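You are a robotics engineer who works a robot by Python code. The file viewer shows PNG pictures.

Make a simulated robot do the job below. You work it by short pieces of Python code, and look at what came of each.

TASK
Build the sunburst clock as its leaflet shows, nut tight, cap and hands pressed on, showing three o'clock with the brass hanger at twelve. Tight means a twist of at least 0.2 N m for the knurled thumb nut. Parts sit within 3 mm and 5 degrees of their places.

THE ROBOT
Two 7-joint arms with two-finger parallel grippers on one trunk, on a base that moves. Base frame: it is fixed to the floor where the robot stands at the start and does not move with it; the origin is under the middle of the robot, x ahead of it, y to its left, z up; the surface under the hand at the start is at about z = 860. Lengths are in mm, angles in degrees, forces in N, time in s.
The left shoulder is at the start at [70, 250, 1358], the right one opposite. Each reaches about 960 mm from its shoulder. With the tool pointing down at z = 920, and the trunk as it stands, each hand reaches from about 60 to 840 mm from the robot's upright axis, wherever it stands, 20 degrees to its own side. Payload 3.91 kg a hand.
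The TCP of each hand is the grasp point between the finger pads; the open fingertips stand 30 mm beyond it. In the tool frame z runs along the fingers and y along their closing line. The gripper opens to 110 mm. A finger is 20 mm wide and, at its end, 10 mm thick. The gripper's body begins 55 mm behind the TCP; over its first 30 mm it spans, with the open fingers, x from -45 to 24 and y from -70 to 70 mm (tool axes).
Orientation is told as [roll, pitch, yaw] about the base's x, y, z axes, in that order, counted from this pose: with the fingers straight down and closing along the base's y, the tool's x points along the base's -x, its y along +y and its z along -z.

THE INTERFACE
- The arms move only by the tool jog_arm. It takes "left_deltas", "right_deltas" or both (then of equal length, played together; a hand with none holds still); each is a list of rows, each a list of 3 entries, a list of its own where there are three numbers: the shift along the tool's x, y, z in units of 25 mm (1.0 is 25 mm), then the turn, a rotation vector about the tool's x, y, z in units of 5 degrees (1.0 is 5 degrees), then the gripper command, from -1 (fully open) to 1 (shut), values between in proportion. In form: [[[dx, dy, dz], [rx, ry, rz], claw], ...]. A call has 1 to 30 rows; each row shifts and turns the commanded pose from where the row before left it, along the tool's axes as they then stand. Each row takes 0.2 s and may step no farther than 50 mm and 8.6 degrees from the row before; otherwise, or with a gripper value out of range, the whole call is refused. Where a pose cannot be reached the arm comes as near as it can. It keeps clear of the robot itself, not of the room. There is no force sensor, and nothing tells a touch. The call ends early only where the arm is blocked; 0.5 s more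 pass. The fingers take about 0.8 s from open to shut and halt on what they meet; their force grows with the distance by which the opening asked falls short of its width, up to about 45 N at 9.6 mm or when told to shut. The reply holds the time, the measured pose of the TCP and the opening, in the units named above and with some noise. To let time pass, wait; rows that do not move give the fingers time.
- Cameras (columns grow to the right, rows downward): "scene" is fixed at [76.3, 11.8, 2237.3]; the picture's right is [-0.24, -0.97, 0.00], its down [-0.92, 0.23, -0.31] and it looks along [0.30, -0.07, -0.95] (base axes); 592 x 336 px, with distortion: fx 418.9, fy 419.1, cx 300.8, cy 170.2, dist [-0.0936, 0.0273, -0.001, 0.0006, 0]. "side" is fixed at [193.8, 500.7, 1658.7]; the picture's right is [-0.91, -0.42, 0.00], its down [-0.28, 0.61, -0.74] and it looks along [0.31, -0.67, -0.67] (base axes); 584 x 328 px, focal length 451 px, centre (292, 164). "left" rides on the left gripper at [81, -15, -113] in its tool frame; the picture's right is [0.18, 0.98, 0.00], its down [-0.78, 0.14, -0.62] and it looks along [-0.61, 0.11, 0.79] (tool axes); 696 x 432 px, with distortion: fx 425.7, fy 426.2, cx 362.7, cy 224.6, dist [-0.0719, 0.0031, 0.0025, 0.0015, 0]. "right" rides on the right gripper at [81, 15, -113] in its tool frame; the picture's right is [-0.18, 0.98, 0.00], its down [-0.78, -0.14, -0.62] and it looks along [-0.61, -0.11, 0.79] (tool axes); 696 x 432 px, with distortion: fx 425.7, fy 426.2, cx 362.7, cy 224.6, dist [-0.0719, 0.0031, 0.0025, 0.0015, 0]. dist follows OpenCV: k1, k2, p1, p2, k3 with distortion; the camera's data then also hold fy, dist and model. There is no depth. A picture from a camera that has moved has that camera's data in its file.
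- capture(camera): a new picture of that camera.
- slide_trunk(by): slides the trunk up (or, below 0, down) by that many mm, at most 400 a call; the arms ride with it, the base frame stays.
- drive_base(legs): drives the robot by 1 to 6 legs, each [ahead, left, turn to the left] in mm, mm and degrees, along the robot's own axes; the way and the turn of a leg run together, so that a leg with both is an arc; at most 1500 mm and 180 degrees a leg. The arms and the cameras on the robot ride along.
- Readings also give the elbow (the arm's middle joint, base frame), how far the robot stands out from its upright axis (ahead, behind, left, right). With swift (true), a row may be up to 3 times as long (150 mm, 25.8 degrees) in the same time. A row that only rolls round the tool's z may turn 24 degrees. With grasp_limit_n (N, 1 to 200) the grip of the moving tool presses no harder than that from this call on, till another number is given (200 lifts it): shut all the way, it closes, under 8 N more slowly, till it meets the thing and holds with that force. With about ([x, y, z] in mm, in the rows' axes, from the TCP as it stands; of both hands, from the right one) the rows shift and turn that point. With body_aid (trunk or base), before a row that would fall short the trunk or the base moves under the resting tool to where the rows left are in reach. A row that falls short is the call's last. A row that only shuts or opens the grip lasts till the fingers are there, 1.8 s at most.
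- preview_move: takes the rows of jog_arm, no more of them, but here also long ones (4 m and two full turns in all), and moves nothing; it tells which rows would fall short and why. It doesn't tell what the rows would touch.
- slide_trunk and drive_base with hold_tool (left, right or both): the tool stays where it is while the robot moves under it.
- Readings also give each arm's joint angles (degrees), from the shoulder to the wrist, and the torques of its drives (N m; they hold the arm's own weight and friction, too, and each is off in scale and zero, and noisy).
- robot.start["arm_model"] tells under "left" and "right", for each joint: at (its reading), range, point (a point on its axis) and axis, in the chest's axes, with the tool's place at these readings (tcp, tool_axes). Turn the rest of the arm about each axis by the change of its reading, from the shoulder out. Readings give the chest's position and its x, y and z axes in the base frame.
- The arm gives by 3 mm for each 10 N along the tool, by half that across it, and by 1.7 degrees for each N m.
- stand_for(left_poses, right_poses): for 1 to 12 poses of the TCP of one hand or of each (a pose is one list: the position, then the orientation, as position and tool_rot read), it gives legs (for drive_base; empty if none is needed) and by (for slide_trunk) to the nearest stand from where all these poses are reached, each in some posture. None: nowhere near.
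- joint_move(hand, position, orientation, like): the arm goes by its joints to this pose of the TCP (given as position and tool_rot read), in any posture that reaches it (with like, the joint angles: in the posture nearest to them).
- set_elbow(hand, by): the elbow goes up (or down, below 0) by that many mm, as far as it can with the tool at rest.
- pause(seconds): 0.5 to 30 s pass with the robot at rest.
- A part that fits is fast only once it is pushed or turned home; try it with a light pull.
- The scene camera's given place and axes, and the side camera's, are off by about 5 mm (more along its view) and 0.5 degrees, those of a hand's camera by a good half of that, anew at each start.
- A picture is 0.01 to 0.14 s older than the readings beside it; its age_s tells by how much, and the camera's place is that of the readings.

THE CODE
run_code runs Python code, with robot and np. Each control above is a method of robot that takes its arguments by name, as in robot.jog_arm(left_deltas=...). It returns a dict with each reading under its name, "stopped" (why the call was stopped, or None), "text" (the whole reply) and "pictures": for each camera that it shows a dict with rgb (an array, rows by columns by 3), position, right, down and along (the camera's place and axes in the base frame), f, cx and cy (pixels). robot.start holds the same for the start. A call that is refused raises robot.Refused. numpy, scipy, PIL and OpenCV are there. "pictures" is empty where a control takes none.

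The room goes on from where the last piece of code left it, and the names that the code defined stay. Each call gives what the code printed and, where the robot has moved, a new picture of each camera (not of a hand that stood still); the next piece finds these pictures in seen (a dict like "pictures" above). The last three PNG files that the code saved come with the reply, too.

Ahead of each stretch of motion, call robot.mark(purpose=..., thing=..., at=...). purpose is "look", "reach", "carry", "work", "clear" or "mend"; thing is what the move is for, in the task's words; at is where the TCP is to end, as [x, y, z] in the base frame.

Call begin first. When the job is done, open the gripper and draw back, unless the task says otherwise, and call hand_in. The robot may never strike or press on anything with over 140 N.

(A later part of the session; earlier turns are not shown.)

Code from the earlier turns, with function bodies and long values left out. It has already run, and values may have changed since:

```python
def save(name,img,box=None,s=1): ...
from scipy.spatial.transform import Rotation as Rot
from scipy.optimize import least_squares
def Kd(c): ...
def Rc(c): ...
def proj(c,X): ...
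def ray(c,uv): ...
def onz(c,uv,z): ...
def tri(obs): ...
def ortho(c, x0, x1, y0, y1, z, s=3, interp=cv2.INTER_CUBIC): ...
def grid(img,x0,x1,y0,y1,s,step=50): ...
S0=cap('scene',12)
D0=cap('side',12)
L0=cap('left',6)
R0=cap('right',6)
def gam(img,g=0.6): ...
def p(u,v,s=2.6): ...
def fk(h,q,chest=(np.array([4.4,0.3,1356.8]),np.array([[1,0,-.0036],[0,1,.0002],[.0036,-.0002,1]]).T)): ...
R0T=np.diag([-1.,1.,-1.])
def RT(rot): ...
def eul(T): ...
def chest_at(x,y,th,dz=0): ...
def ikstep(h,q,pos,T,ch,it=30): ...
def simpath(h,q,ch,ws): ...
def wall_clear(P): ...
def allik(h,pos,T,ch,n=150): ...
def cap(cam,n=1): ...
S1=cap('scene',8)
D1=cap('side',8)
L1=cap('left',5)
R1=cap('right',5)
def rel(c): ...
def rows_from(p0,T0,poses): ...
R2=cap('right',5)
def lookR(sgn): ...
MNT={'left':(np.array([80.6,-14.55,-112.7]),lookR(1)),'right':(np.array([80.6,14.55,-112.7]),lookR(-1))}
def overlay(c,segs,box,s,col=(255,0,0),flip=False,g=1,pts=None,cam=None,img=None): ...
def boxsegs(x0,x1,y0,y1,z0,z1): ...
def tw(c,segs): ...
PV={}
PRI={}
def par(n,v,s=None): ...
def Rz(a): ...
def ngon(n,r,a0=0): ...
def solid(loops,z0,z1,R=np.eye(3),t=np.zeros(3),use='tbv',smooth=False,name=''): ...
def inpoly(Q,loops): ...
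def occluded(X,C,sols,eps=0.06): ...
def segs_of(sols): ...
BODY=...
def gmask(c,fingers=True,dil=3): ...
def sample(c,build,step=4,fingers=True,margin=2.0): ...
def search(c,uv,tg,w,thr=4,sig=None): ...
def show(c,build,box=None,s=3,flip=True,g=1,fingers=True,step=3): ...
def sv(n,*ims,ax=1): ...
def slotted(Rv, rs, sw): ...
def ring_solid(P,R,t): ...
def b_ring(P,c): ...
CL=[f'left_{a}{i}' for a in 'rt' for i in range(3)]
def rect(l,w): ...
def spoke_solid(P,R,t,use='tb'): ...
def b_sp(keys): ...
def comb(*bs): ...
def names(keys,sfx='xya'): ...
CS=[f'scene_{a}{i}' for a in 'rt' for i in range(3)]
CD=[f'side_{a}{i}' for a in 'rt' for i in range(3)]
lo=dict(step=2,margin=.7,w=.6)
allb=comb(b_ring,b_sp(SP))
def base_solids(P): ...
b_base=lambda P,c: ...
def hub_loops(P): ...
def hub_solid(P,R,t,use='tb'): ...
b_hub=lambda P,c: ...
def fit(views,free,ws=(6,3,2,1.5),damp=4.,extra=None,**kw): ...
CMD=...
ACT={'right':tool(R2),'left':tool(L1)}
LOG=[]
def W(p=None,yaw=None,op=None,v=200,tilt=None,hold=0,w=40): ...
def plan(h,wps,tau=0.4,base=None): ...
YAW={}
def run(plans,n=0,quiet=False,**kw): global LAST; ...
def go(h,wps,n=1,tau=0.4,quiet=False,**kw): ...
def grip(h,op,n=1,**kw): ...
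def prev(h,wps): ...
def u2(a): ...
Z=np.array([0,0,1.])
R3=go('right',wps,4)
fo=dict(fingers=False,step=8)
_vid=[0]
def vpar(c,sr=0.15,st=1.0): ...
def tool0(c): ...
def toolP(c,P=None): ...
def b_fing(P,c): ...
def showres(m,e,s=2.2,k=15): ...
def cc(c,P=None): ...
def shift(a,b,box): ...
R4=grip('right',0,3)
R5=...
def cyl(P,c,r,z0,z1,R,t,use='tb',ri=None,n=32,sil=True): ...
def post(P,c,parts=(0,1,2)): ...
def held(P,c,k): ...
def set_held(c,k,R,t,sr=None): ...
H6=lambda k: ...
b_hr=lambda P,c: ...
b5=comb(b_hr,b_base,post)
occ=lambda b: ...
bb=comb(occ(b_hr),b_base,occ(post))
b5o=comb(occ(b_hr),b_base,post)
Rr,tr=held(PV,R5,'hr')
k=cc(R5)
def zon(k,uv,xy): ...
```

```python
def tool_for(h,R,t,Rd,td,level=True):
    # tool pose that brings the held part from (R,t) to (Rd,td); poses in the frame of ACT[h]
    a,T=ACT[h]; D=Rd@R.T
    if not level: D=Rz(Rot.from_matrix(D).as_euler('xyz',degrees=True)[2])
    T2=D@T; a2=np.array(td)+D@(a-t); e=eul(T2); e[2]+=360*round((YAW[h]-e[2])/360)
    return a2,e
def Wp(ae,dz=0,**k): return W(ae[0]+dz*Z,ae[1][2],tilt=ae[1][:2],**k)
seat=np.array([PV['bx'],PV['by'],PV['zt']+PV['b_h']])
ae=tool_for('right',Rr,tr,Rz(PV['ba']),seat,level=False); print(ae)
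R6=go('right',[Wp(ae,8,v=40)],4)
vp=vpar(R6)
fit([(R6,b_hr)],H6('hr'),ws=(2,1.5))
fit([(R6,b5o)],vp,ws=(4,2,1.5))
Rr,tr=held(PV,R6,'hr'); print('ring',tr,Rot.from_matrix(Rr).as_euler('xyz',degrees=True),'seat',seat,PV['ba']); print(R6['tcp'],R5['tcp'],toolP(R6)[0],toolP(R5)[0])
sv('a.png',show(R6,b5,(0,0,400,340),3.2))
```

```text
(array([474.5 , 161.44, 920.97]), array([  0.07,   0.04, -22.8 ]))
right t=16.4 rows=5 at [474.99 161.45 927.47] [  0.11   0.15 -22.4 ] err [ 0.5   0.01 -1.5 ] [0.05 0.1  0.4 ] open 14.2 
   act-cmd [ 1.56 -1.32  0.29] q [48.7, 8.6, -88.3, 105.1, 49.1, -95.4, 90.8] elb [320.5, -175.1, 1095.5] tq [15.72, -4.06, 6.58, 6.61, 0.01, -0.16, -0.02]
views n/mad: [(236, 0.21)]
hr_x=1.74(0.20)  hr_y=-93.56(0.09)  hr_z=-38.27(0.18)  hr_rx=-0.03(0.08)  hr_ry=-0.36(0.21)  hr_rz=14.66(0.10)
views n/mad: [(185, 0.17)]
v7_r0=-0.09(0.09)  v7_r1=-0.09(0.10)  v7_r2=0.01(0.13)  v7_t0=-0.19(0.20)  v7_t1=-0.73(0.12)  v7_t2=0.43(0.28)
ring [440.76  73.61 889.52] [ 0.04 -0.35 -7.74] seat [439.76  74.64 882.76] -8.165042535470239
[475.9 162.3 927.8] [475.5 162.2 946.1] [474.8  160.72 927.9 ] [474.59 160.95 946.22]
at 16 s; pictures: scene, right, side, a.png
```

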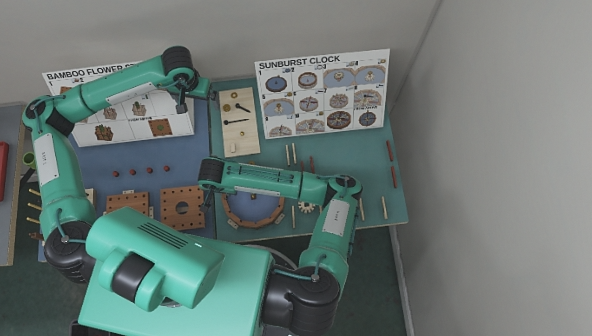

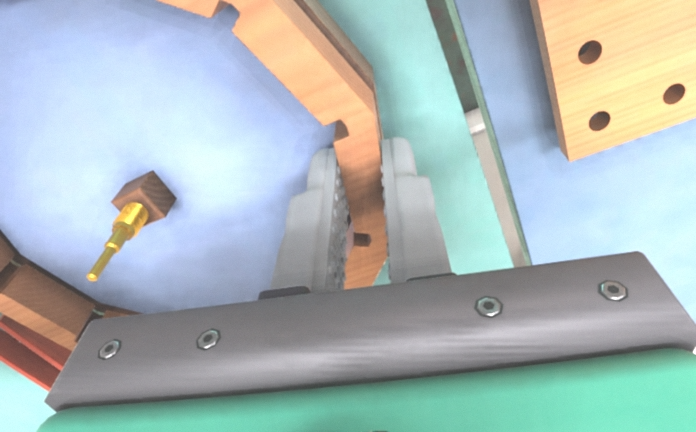

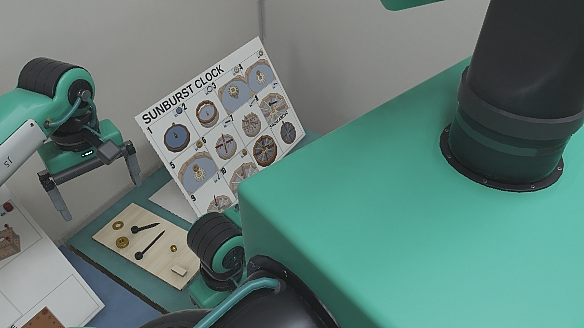

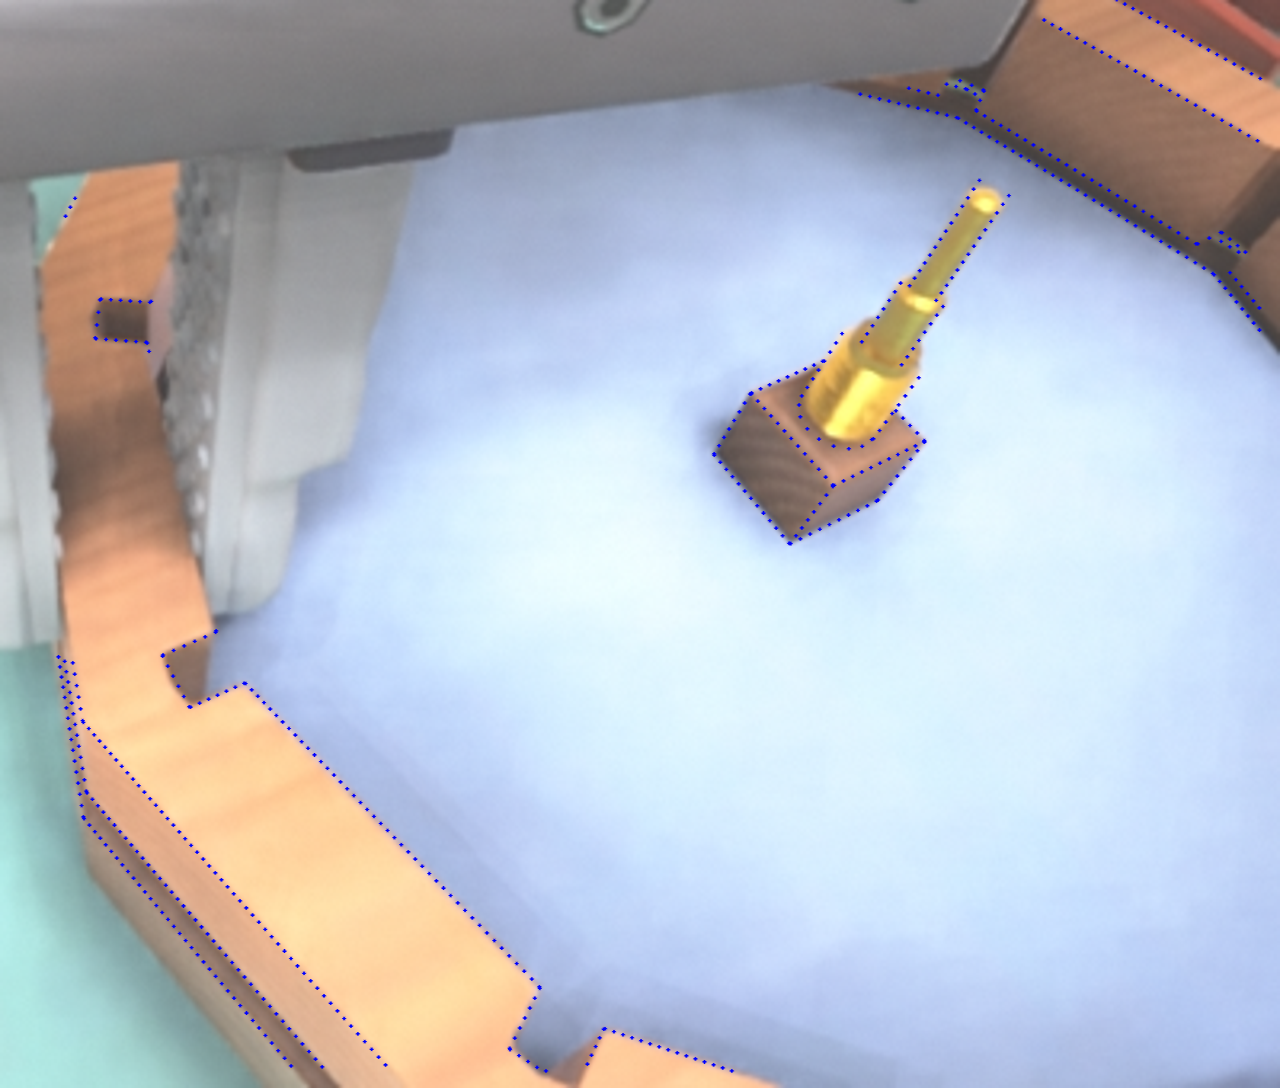

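```python
def rel_move(h,d,dyaw=0,v=20,n=3,op=None,tau=0.2,**k):
    a,T=ACT[h]; e=eul(T); e[2]+=360*round((YAW[h]-e[2])/360)
    return go(h,[W(a+np.array(d,float),e[2]+dyaw,op,v=v)],n,tau=tau,**k)
def inherit(c,c0):
    for a_,b_ in zip(vpar(c0),vpar(c)): PV[b_]=PV[a_]
R7=rel_move('right',[-1.1,1.15,-0.3]); inherit(R7,R6)
fit([(R7,b_hr)],H6('hr'),ws=(2,1.5))
fit([(R7,b5o)],vpar(R7),ws=(4,2,1.5))
Rr,tr=held(PV,R7,'hr'); print('ring',tr,Rot.from_matrix(Rr).as_euler('xyz',degrees=True),'seat',seat,PV['ba']); print(R7['tcp'],toolP(R7)[0])
```

```text
right t=16.8 rows=2 at [472.91 163.4  926.94] [  0.2    0.15 -22.32] err [-0.98  0.8  -0.23] [0.08 0.   0.08] open 14.2 
   act-cmd [ 0.58 -0.52  0.06] q [48.6, 8.6, -88.4, 105.3, 49.0, -95.5, 91.0] elb [319.7, -178.2, 1097.7] tq [16.24, -5.25, 6.21, 6.74, 0.03, -0.43, 0.05]
views n/mad: [(229, 0.25)]
hr_x=1.74(0.19)  hr_y=-93.55(0.09)  hr_z=-38.30(0.19)  hr_rx=-0.02(0.08)  hr_ry=-0.43(0.21)  hr_rz=14.66(0.10)
views n/mad: [(167, 0.24)]
v8_r0=-0.01(0.10)  v8_r1=-0.06(0.11)  v8_r2=-0.01(0.14)  v8_t0=-0.14(0.22)  v8_t1=-0.42(0.13)  v8_t2=2.11(0.33)
ring [438.84  75.93 890.41] [ 0.2  -0.4  -7.67] seat [439.76  74.64 882.76] -8.165042535470239
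[472.6 162.9 927.4] [472.76 162.98 929.05]
at 17 s; pictures: scene, side
```

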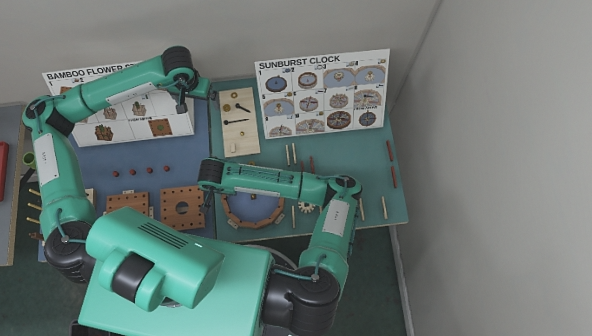

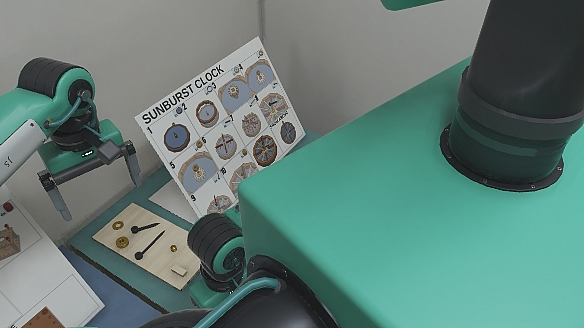

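```python
pat={'post':((105,165,180,245),900),'pin':((80,250,112,290),938),'hole1':((572,35,608,70),885),'hole2':((582,103,618,138),885),'hole3':((658,76,692,110),885),'corner':((555,135,600,175),880)}
Xs=[];obs=[]
for k_,(bx_,z_) in pat.items():
    s_=shift(R6,R7,bx_); uv=np.array([(bx_[0]+bx_[2])/2,(bx_[1]+bx_[3])/2]); X=onz(cc(R6),uv,z_)[0]; Xs.append(X); obs.append(uv+s_)
    print(k_,s_,'given-pose prediction',(proj(R7,X)-proj(R6,X))[0])
k6=cc(R6)
def f(x):
    k=dict(k6); dR=Rot.from_rotvec(np.radians(x[3:])).as_matrix(); a=toolP(R6)[0]
    k['position']=a+x[:3]+dR@(k6['position']-a)
    for n in ('right','down','along'): k[n]=dR@k6[n]
    return np.r_[(proj(k,Xs)-np.array(obs)).ravel()/0.1,x[3:]/0.1]
s=least_squares(f,np.zeros(6)); print(s.x,s.fun)
c=cap('right',1); print(tool0(c)[0],tool0(R7)[0],shift(R7,c,pat['post'][0]), c['age_s'])
for l in LOG: print(l[0],'cmd',l[1],'cam',l[3]-l[1],'read',l[5]-l[1],l[4]-l[2],l[6]-l[2])
sv('a.png',show(R7,b5,(0,0,400,340),3.2))
```

```text
post [1.13 4.23] given-pose prediction [-0.01  6.27]
pin [1.88 4.4 ] given-pose prediction [0.58 6.97]
hole1 [-1.78  5.92] given-pose prediction [-3.26  8.4 ]
hole2 [-1.75  4.99] given-pose prediction [-3.24  7.22]
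hole3 [-2.31  5.3 ] given-pose prediction [-3.82  7.6 ]
corner [-1.94  3.74] given-pose prediction [-2.95  6.45]
[-1.75  1.21 -0.05 -0.04 -0.15  0.05] [-0.24 -2.01  0.53  1.28 -0.12 -0.89 -1.52 -1.48 -0.69 -1.15  2.14  4.44 -0.36 -1.53  0.51]
[472.91 163.4  926.94] [472.91 163.4  926.94] [0.   0.01] 0.027
right cmd [ 505.66 -188.38  899.13] cam [0.82 0.24 0.54] read [-0.36  0.38  1.37] [0.12 0.27 0.01] [ 0.07  0.31 -0.07]
right cmd [ 505.66 -188.38  899.13] cam [0.78 0.02 0.57] read [-0.46  0.08  1.37] [ 0.09  0.33 -0.01] [ 0.07  0.31 -0.07]
right cmd [473.52 162.28 944.43] cam [ 1.07 -1.33  1.79] read [ 1.98 -0.08  1.67] [ 0.04  0.25 -0.15] [ 0.07  0.21 -0.11]
right cmd [473.43 162.77 927.18] cam [ 1.56 -1.32  0.29] read [ 2.47 -0.47  0.62] [0.09 0.36 0.25] [0.07 0.21 0.35]
right cmd [472.33 163.92 926.88] cam [ 0.58 -0.52  0.06] read [ 0.27 -1.02  0.52] [0.17 0.36 0.33] [0.07 0.21 0.35]
at 17 s; pictures: a.png
```

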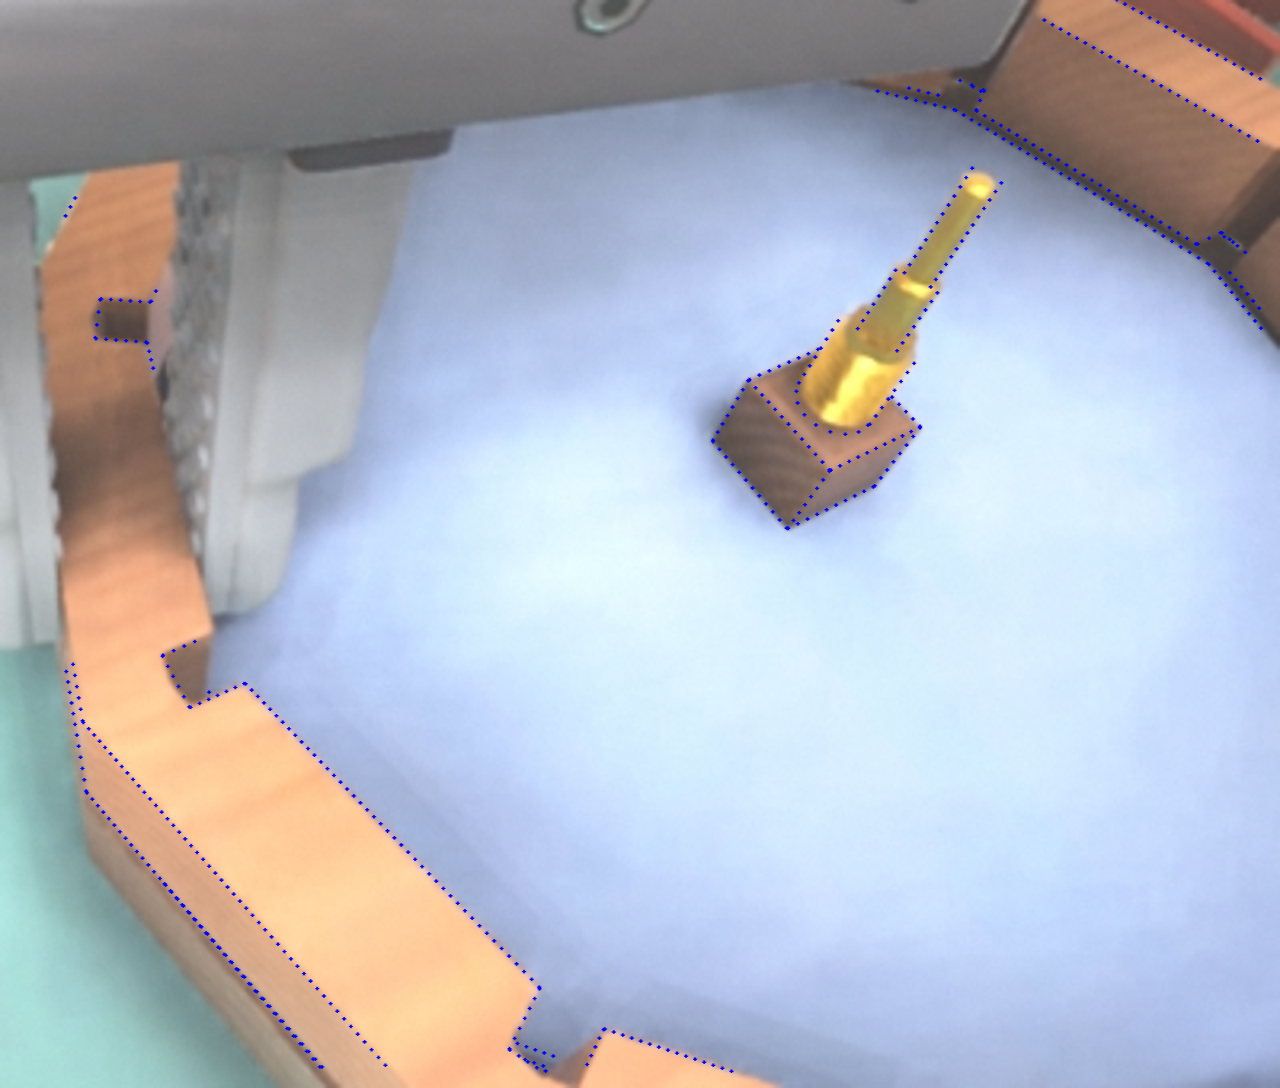

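```python
R8=rel_move('right',[0.35,-0.1,-7.8],v=15,n=4); inherit(R8,R6)
fit([(R8,b_hr)],H6('hr'),ws=(2,1.5))
fit([(R8,b5o)],vpar(R8),ws=(4,2,1.5))
Rr,tr=held(PV,R8,'hr'); print('ring',tr,Rot.from_matrix(Rr).as_euler('xyz',degrees=True),'seat',seat,PV['ba']); print(R8['tcp'],toolP(R8)[0])
save('a.png',R8['rgb'][::-1,::-1],(250,80,696,432),3.2)
```

```text
right t=17.8 rows=4 at [472.79 162.72 921.35] [ -0.02   0.04 -22.65] err [-0.47 -0.57  2.21] [-0.22 -0.11 -0.33] open 14.2 
   act-cmd [ 0.11 -1.09  2.27] q [48.2, 8.6, -88.6, 104.6, 48.5, -95.0, 90.9] elb [319.9, -173.3, 1094.8] tq [14.7, -4.12, 5.58, 5.42, -0.05, 0.08, 0.12]
views n/mad: [(225, 0.22)]
hr_x=2.30(0.26)  hr_y=-93.53(0.11)  hr_z=-38.29(0.21)  hr_rx=-0.17(0.08)  hr_ry=-0.61(0.29)  hr_rz=14.92(0.13)
views n/mad: [(149, 0.15)]
v9_r0=-0.00(0.09)  v9_r1=-0.01(0.11)  v9_r2=0.03(0.13)  v9_t0=0.79(0.21)  v9_t1=-0.83(0.19)  v9_t2=0.26(0.35)
ring [439.71  74.66 883.34] [-0.18 -0.58 -7.7 ] seat [439.76  74.64 882.76] -8.165042535470239
[472.2 162.5 921.3] [473.58 161.89 921.61]
at 18 s; pictures: scene, right, side, a.png
```

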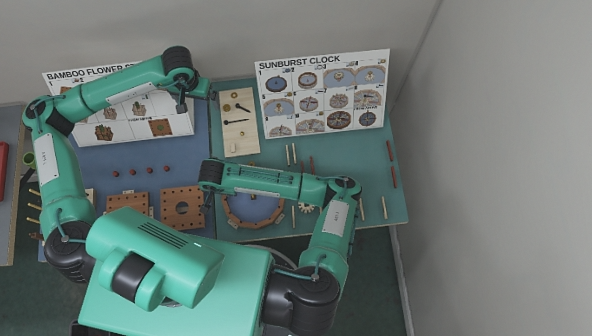

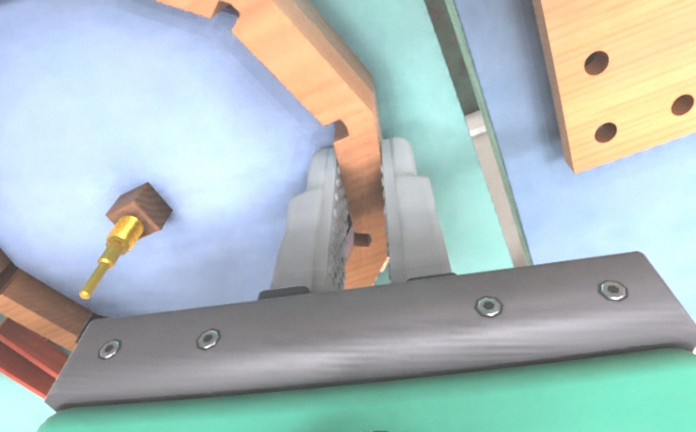

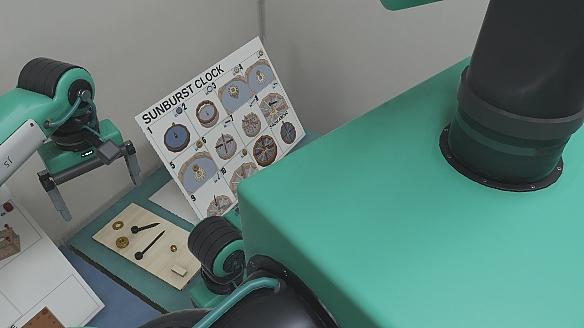

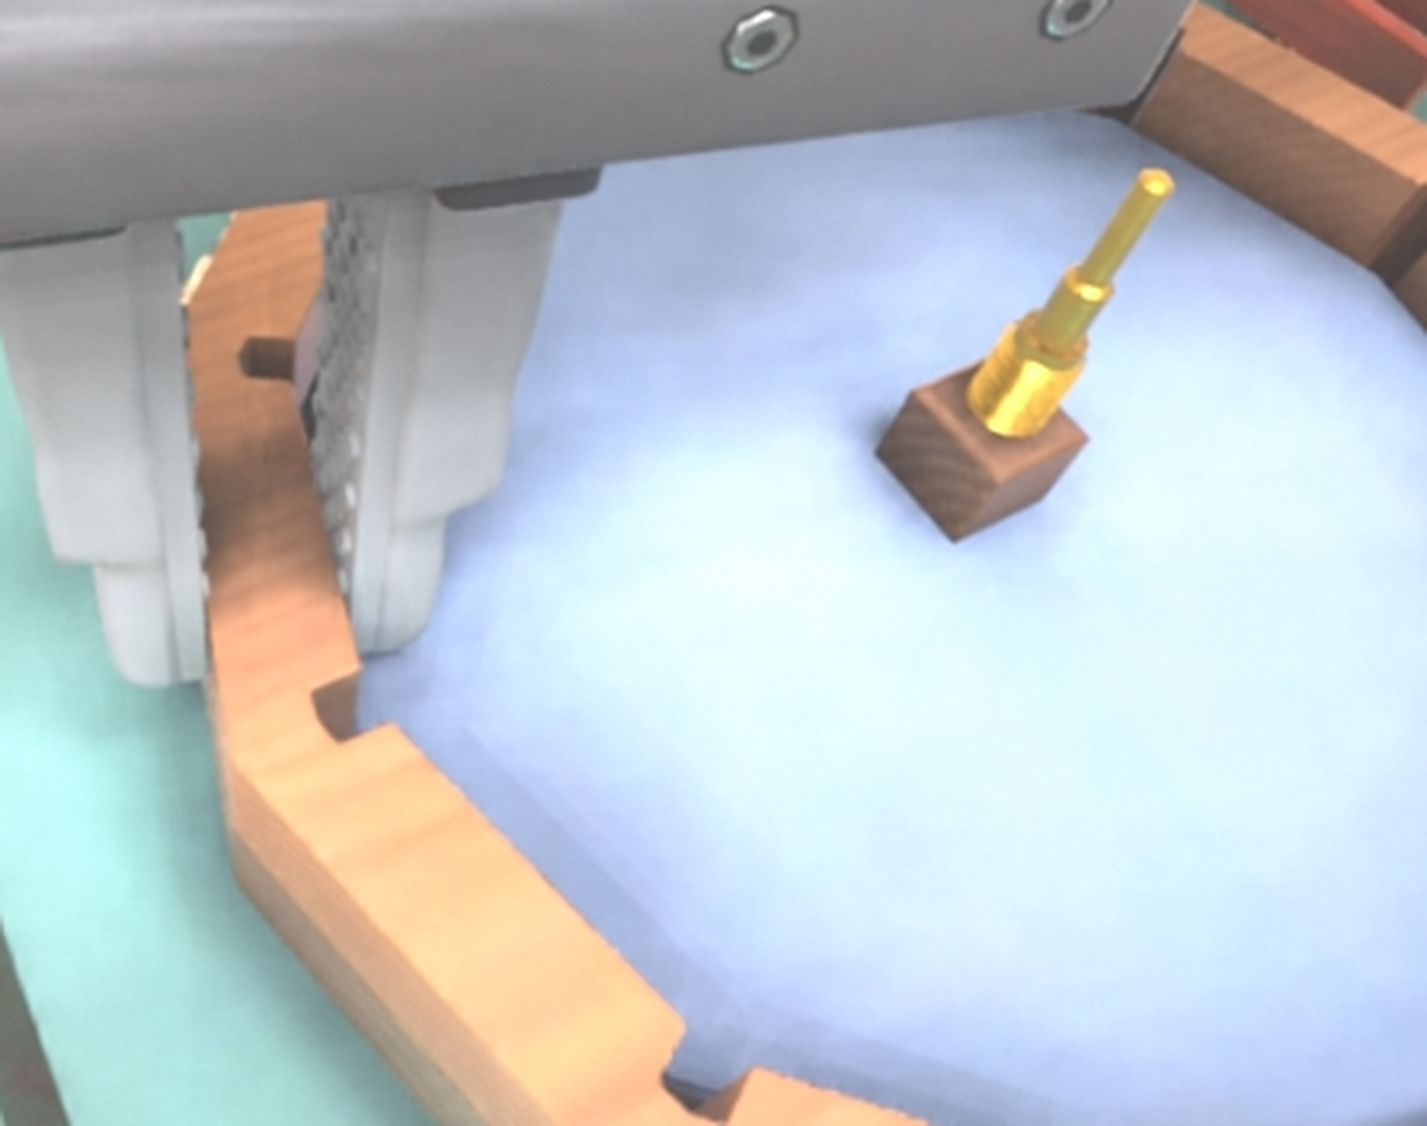

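```python
for c in (L0,L1): vpar(c,0.08,0.6)
for n in CL: PV[n]=0
PV['left_t0']=2.0
fit([(L1,b_fing,fo)],CL[3:],ws=(6,3,2))
B=(590,890,-20,150)
ims=[]
for c in (L0,L1,S0,D1):
    ims.append(grid(ortho(cc(c),*B,868,2.3),*B,2.3))
sv('a.png',*ims); sv('b.png',show(L1,b_fing,fingers=False,g=.7))
```

```text
views n/mad: [(72, 0.13)]
left_t0=0.23(0.08)  left_t1=-0.36(0.05)  left_t2=3.24(0.38)
at 18 s; pictures: a.png, b.png
```

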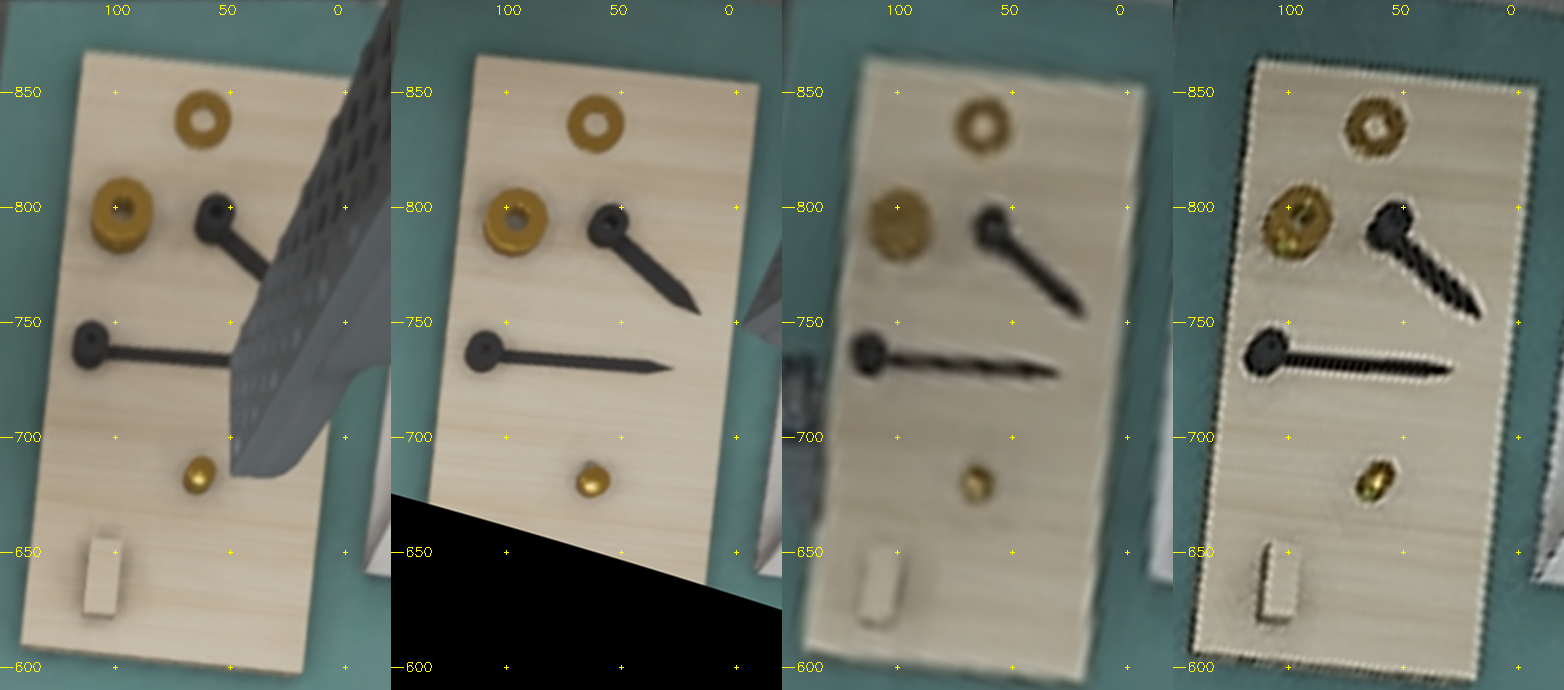

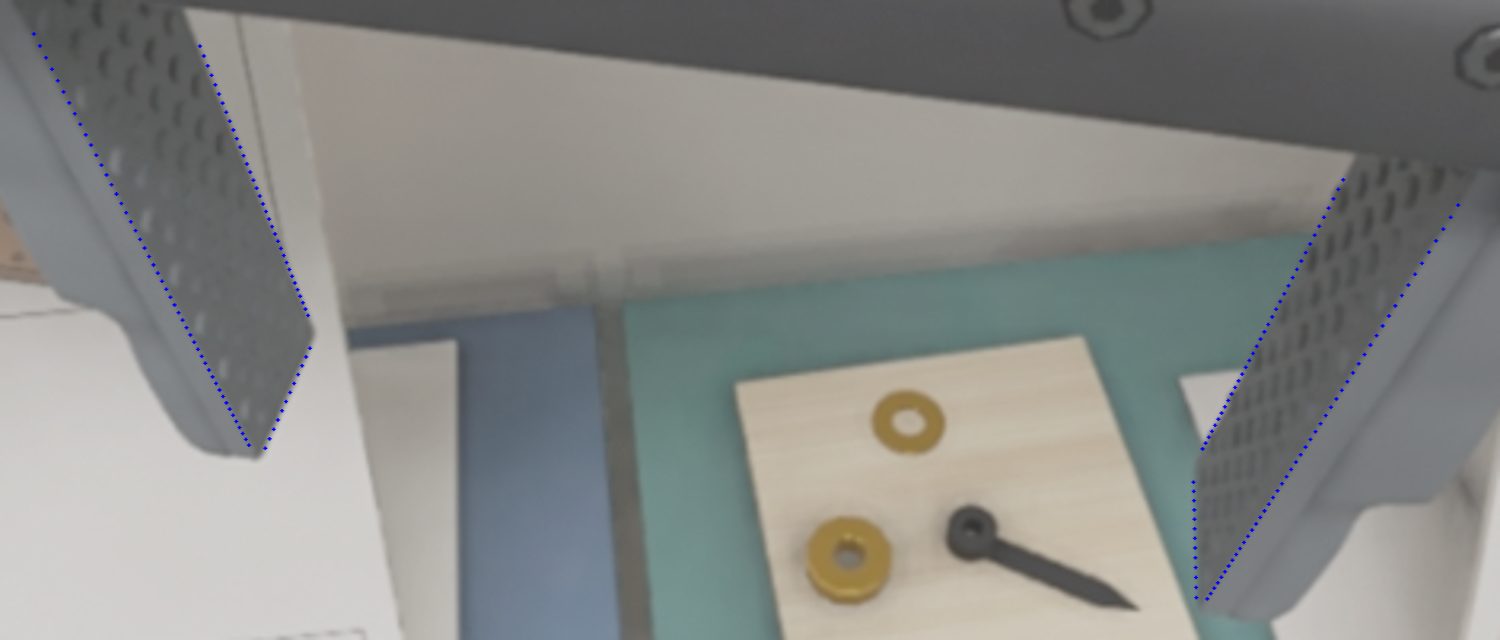

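```python
for n,v in dict(tr_x=732,tr_y=64,tr_a=-6,tr_l=258,tr_w=124,tr_h=5,w_x=836,w_y=61,w_R=12,w_r=5.4,w_h=2,n_x=793,n_y=97,n_R=13.5,n_r=4.7,n_h=9,
   hh_x=791,hh_y=56,hh_a=-133,hh_R=8,hh_r=2.6,hh_h=8,hh_l=55,hh_w=7,mh_x=736,mh_y=110,mh_a=-95,mh_R=8,mh_r=1.6,mh_h=8,mh_l=82,mh_w=5.5,bl_z=0,bl_t=2,c_x=680,c_y=63,c_R=7,c_h=8).items(): par(n,v)
I3=np.eye(3)
zb=lambda P:P['zt']+P['tr_h']
b_tray=lambda P,c:[solid([rect(P['tr_l'],P['tr_w'])],0,P['tr_h'],Rz(P['tr_a']),[P['tr_x'],P['tr_y'],P['zt']],'t')]
def disc(P,c,k,R,t,use='tb',sil=True): return cyl(P,c,P[k+'_R'],0,P[k+'_h'],R,t,use,P.get(k+'_r'),n=32,sil=sil)
def hand_solids(P,c,k,R,t):
    w=P[k+'_w']/2;l=P[k+'_l'];x0=P[k+'_R']-.6
    bl=np.array([[x0,-w],[l-P['tipl'],-w],[l,-.2],[l,.2],[l-P['tipl'],w],[x0,w]])
    return disc(P,c,k,R,t)+[solid([bl],P['bl_z'],P['bl_z']+P['bl_t'],R,t,'t')]
par('tipl',12)
def on_tray(k):
    if k in('hh','mh'): return lambda P,c:hand_solids(P,c,k,Rz(P[k+'_a']),[P[k+'_x'],P[k+'_y'],zb(P)])
    return lambda P,c:disc(P,c,k,I3,[P[k+'_x'],P[k+'_y'],zb(P)],use='t' if k=='w' else 'tb')
bt=comb(b_tray,*[on_tray(k) for k in ('w','n','hh','mh','c')])
TP=['tr_x','tr_y','tr_a','tr_l','tr_w','tr_h','w_x','w_y','n_x','n_y','hh_x','hh_y','hh_a','mh_x','mh_y','mh_a','c_x','c_y']
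TD=['w_R','w_r','n_R','n_r','n_h','hh_R','hh_h','hh_l','hh_w','mh_R','mh_h','mh_l','mh_w','c_R','c_h','bl_z']
D1['hide']=[]
VL=[(L0,bt,dict(step=3)),(L1,bt,dict(step=3)),(L1,b_fing,fo),(S1,bt,lo),(D1,bt,lo)]
fit(VL,TP+CL+vpar(L0)+vpar(L1),ws=(3,2))
fit(VL,TP+TD+CL+vpar(L0)+vpar(L1),ws=(2,1.5))
sv('a.png',show(L1,bt,(215,10,365,215),5,g=.8,step=2),show(L0,bt,(170,60,320,265),5,g=.8,step=2))
```

```text
views n/mad: [(560, 0.17), (605, 0.21), (73, 0.16), (478, 0.26), (565, 0.21)]
tr_x=730.50(0.49)  tr_y=66.00(0.38)  tr_a=-6.18(0.14)  tr_l=258.66(0.59)  tr_w=123.52(0.29)  tr_h=5.77(0.73)  w_x=834.15(0.68)  w_y=62.26(0.47)  n_x=790.16(0.59)  n_y=97.96(0.38)  hh_x=789.29(0.60)  hh_y=57.71(0.43)  hh_a=-132.37(0.66)  mh_x=735.11(0.50)  mh_y=111.19(0.35)  mh_a=-94.98(0.30)  c_x=679.62(0.47)  c_y=63.60(0.44)  left_r0=-0.06(0.08)  left_r1=0.27(0.09)  left_r2=0.09(0.13)  left_t0=-0.21(0.21)  left_t1=-0.30(0.29)  left_t2=2.93(0.44)  v10_r0=-0.02(0.07)  v10_r1=0.03(0.07)  v10_r2=-0.01(0.07)  v10_t0=-0.51(0.47)  v10_t1=-0.10(0.47)  v10_t2=0.14(0.50)  v11_r0=0.01(0.07)  v11_r1=-0.01(0.07)  v11_r2=0.00(0.07)  v11_t0=0.19(0.47)  v11_t1=-0.04(0.42)  v11_t2=-0.05(0.49)
views n/mad: [(560, 0.09), (602, 0.08), (72, 0.16), (476, 0.19), (565, 0.13)]
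tr_x=730.09(0.49)  tr_y=66.26(0.37)  tr_a=-6.15(0.13)  tr_l=258.14(0.60)  tr_w=123.26(0.30)  tr_h=6.51(0.74)  w_x=833.38(0.68)  w_y=62.66(0.46)  n_x=790.11(0.63)  n_y=98.03(0.37)  hh_x=788.45(0.61)  hh_y=58.28(0.43)  hh_a=-131.76(0.63)  mh_x=734.68(0.51)  mh_y=111.53(0.34)  mh_a=-94.42(0.30)  c_x=678.68(0.45)  c_y=64.72(0.42)  w_R=12.36(0.18)  w_r=4.87(0.18)  n_R=13.12(0.17)  n_r=4.88(0.17)  n_h=8.09(0.61)  hh_R=7.54(0.18)  hh_h=8.80(0.58)  hh_l=55.54(1.20)  hh_w=9.11(0.41)  mh_R=7.56(0.16)  mh_h=8.84(0.67)  mh_l=83.46(1.58)  mh_w=5.96(0.26)  c_R=5.99(0.14)  c_h=9.15(0.76)  bl_z=-1.10(0.52)  left_r0=-0.05(0.08)  left_r1=0.27(0.09)  left_r2=0.06(0.12)  left_t0=-0.21(0.21)  left_t1=-0.34(0.29)  left_t2=2.99(0.42)  v10_r0=-0.01(0.07)  v10_r1=0.02(0.07)  v10_r2=-0.01(0.06)  v10_t0=-0.53(0.47)  v10_t1=-0.08(0.47)  v10_t2=0.13(0.50)  v11_r0=0.01(0.07)  v11_r1=-0.00(0.07)  v11_r2=0.01(0.07)  v11_t0=0.09(0.46)  v11_t1=-0.02(0.42)  v11_t2=-0.16(0.48)
at 18 s; pictures: a.png
```

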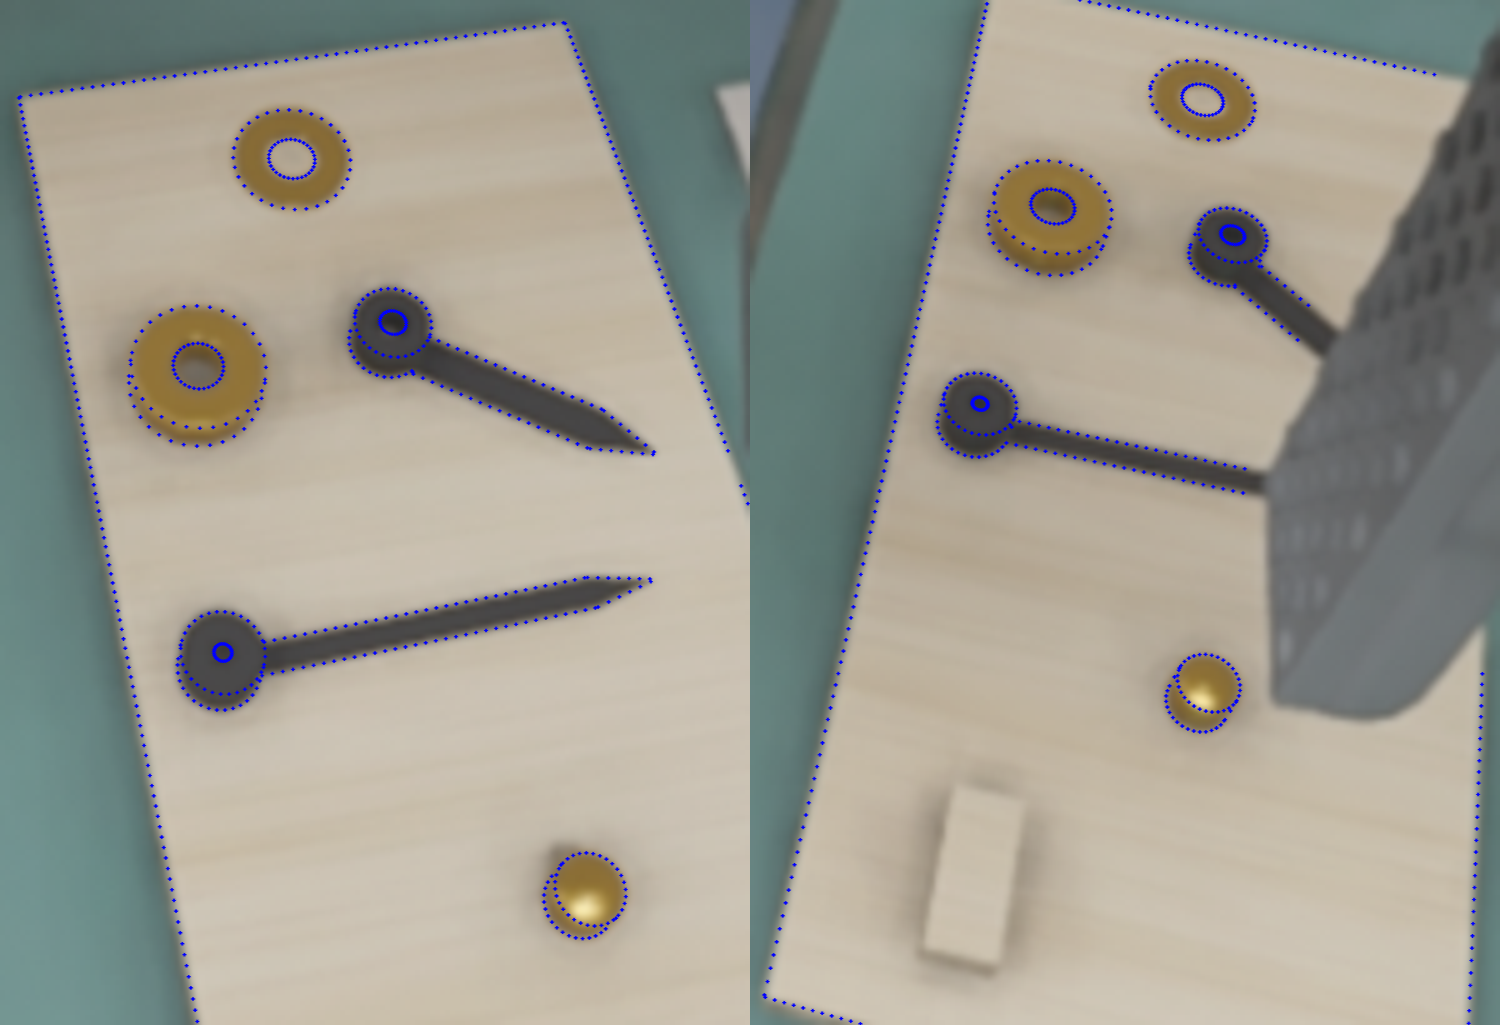

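```python
def home(h):
    # forget press offsets: plan from the commanded pose
    ACT[h]=(CMD[h][0]+OFF[h],Rot.from_euler('xyz',OFFR[h],degrees=True).as_matrix()@CMD[h][1])
OFF={'right':np.array([0.6,-0.3,0.5]),'left':np.zeros(3)}; OFFR={'right':np.array([0.1,0.25,0]),'left':np.zeros(3)}
home('right'); a=ACT['right'][0]
robot.mark(purpose='clear',thing='clock ring',at=(a+8*Z).tolist())
R9=go('right',[W(a+1.5*Z,op=30,hold=.1),W(a+8*Z,v=40)],1,tau=.2)
hubp=np.array([PV['hub_x']+.7,PV['hub_y']+.4,PV['zt']+33])
robot.mark(purpose='reach',thing='hub',at=hubp.tolist())
home('right')
R10=go('right',[W([465,150,992],-26,36,v=150),W([400,-20,992],-55,72),W(hubp+50*Z,-67.5,72),W(hubp+38*Z,v=60)],4)
save('a.png',R10['rgb'][::-1,::-1],(100,130,600,432),3)
```

```text
right t=19.3 rows=4 at [473.59 163.32 927.46] [  0.01  -0.25 -22.6 ] err [ 0.31 -0.2  -0.12] [-0.01 -0.31  0.05] open 30.5 
   act-cmd [ 0.91 -0.5   0.38] q [48.5, 8.5, -88.3, 105.5, 48.6, -95.9, 91.3] elb [322.1, -175.5, 1095.9] tq [15.78, -4.53, 6.46, 6.83, 0.05, -0.18, 0.07]
right t=23.1 rows=12 at [375.91 -91.12 930.77] [ -0.06  -0.11 -67.63] err [ 0.2  -0.75 -1.3 ] [-0.08 -0.17 -0.13] open 72.5 
   act-cmd [ 0.8  -1.05 -0.8 ] q [42.2, 48.8, -77.6, 124.9, 50.7, -87.3, 115.8] elb [115.3, -353.7, 1154.0] tq [12.34, 3.55, 4.92, 6.03, 0.02, -0.15, 0.08]
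at 23 s; pictures: scene, right, side, a.png
```

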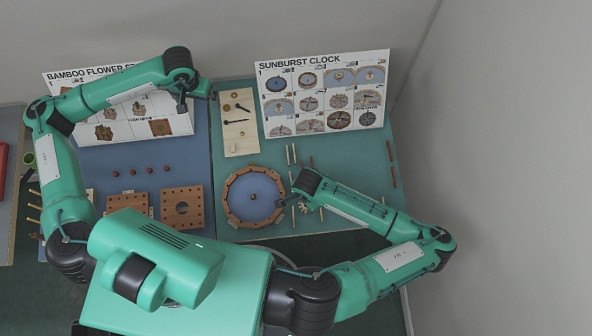

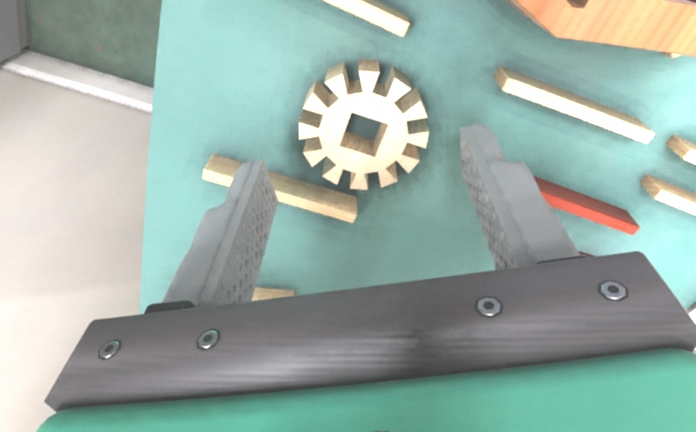

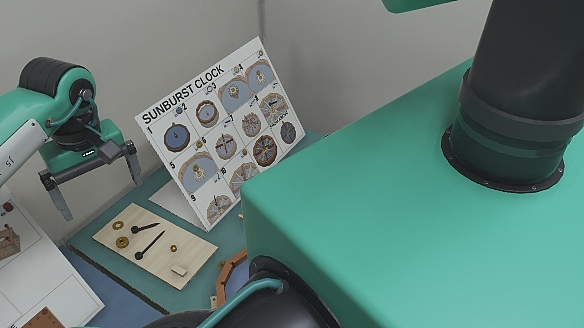

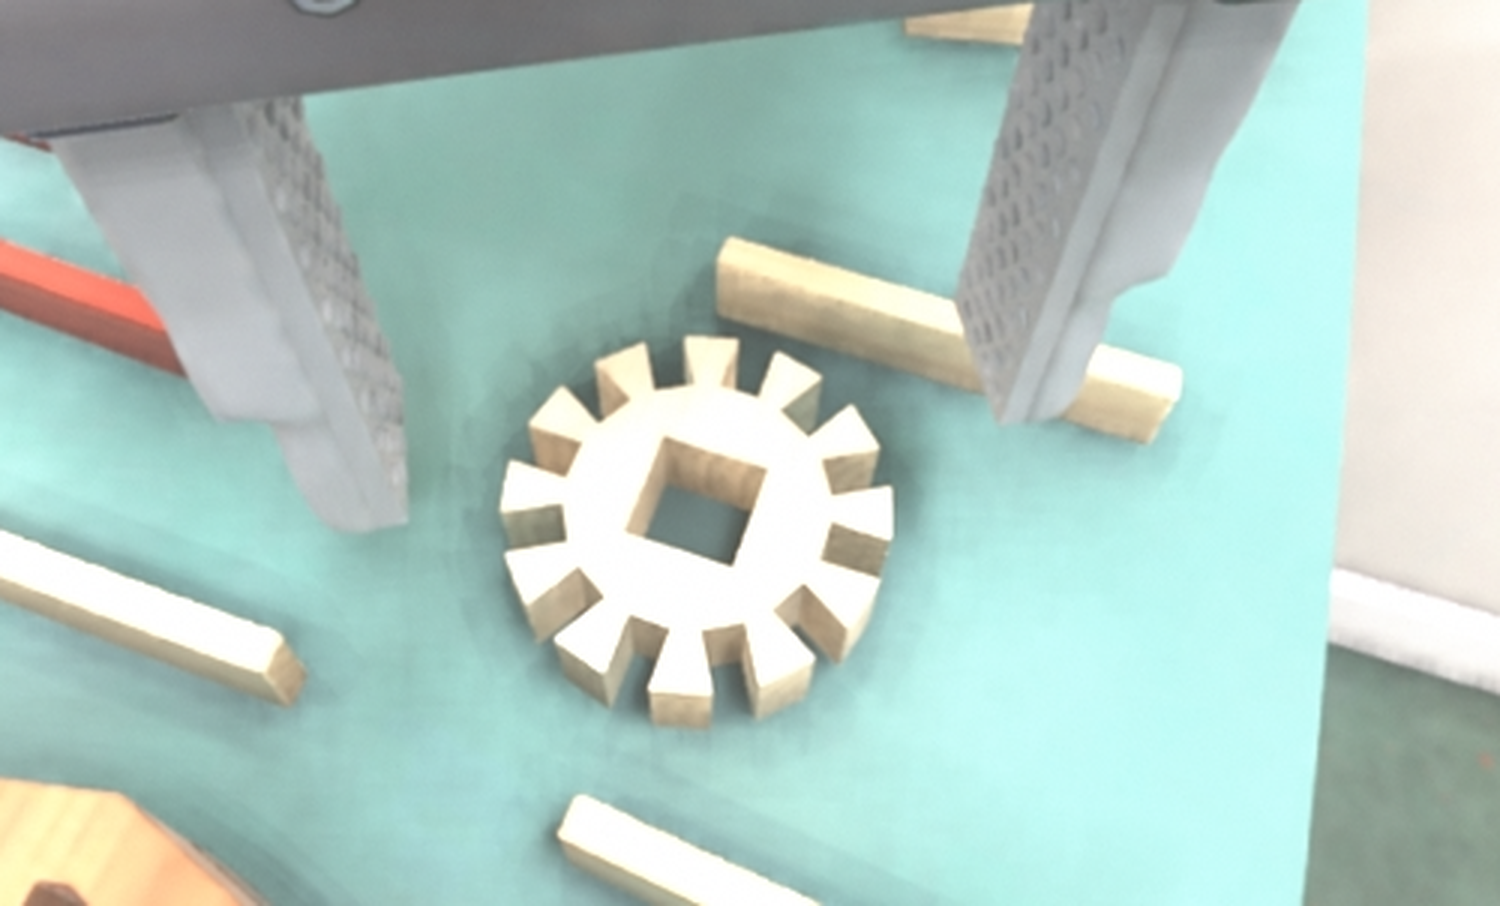

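```python
def tool0(c):
    if '_tool2' not in c:
        pm,Rm=MNT[c['name']]; T=Rc(c).T@Rm; a=c['position']-T@pm
        T2=RT(c['rot']); Tm=Rot.from_rotvec(0.45*Rot.from_matrix(T2@T.T).as_rotvec()).as_matrix()@T
        c['_tool2']=((a+c['tcp'])/2,Tm)
    return c['_tool2']
tool=tool0
def vpar(c,sr=0.06,st=0.35):
    if 'id' not in c:
        _vid[0]+=1; c['id']=f'v{_vid[0]}'
        for i in range(3): par(f"{c['id']}_r{i}",0,sr); par(f"{c['id']}_t{i}",0,st)
    return [f"{c['id']}_{a}{i}" for a in 'rt' for i in range(3)]
for c in (R0,R1,R2,R3,R4,R5,R6,R7,R8,L0,L1):
    a,T=tool0(c); pm,Rm=MNT[c['name']]; To=Rc(c).T@Rm; ao=c['position']-To@pm
    n=c['id']; dr=np.degrees(Rot.from_matrix(To@T.T).as_rotvec())
    for i in range(3):
        PV[f'{n}_t{i}']+=ao[i]-a[i]; PV[f'{n}_r{i}']+=dr[i]; PRI[f'{n}_t{i}']=(0,.35); PRI[f'{n}_r{i}']=(0,.06)
vpar(R10)
PV['hub_x'],PV['hub_y']=hubp[:2]
bh=comb(b_hub,b_sp(['p3','p4','p5','r4','p1','p2']))
fit([(R10,bh)],['hub_x','hub_y','hub_a']+names(['p3','p4','p5']),ws=(6,4,2))
fit([(R10,bh,dict(step=3))],['hub_x','hub_y','hub_a','hub_R','hub_rs','hub_sw','hub_sq','hub_h']+names(['p3','p4','p5']),ws=(2,1.5))
sv('a.png',show(R10,bh))
```

```text
views n/mad: [(656, 0.3)]
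hub_x=376.67(0.06)  hub_y=-90.07(0.05)  hub_a=-7.51(0.17)  p3_x=464.99(0.22)  p3_y=-59.52(0.06)  p3_a=-5.87(0.16)  p4_x=346.42(0.22)  p4_y=-37.25(0.22)  p4_a=-11.30(0.50)  p5_x=344.84(0.35)  p5_y=-129.92(0.11)  p5_a=-8.16(0.24)
views n/mad: [(854, 0.18)]
hub_x=376.71(0.05)  hub_y=-90.22(0.13)  hub_a=-7.40(0.10)  hub_R=28.39(0.09)  hub_rs=19.20(0.08)  hub_sw=5.91(0.08)  hub_sq=16.04(0.13)  hub_h=14.82(0.29)  p3_x=465.00(0.19)  p3_y=-59.51(0.05)  p3_a=-5.88(0.14)  p4_x=346.42(0.19)  p4_y=-37.27(0.21)  p4_a=-11.26(0.47)  p5_x=344.93(0.30)  p5_y=-129.97(0.10)  p5_a=-8.08(0.21)
at 23 s; pictures: a.png
```

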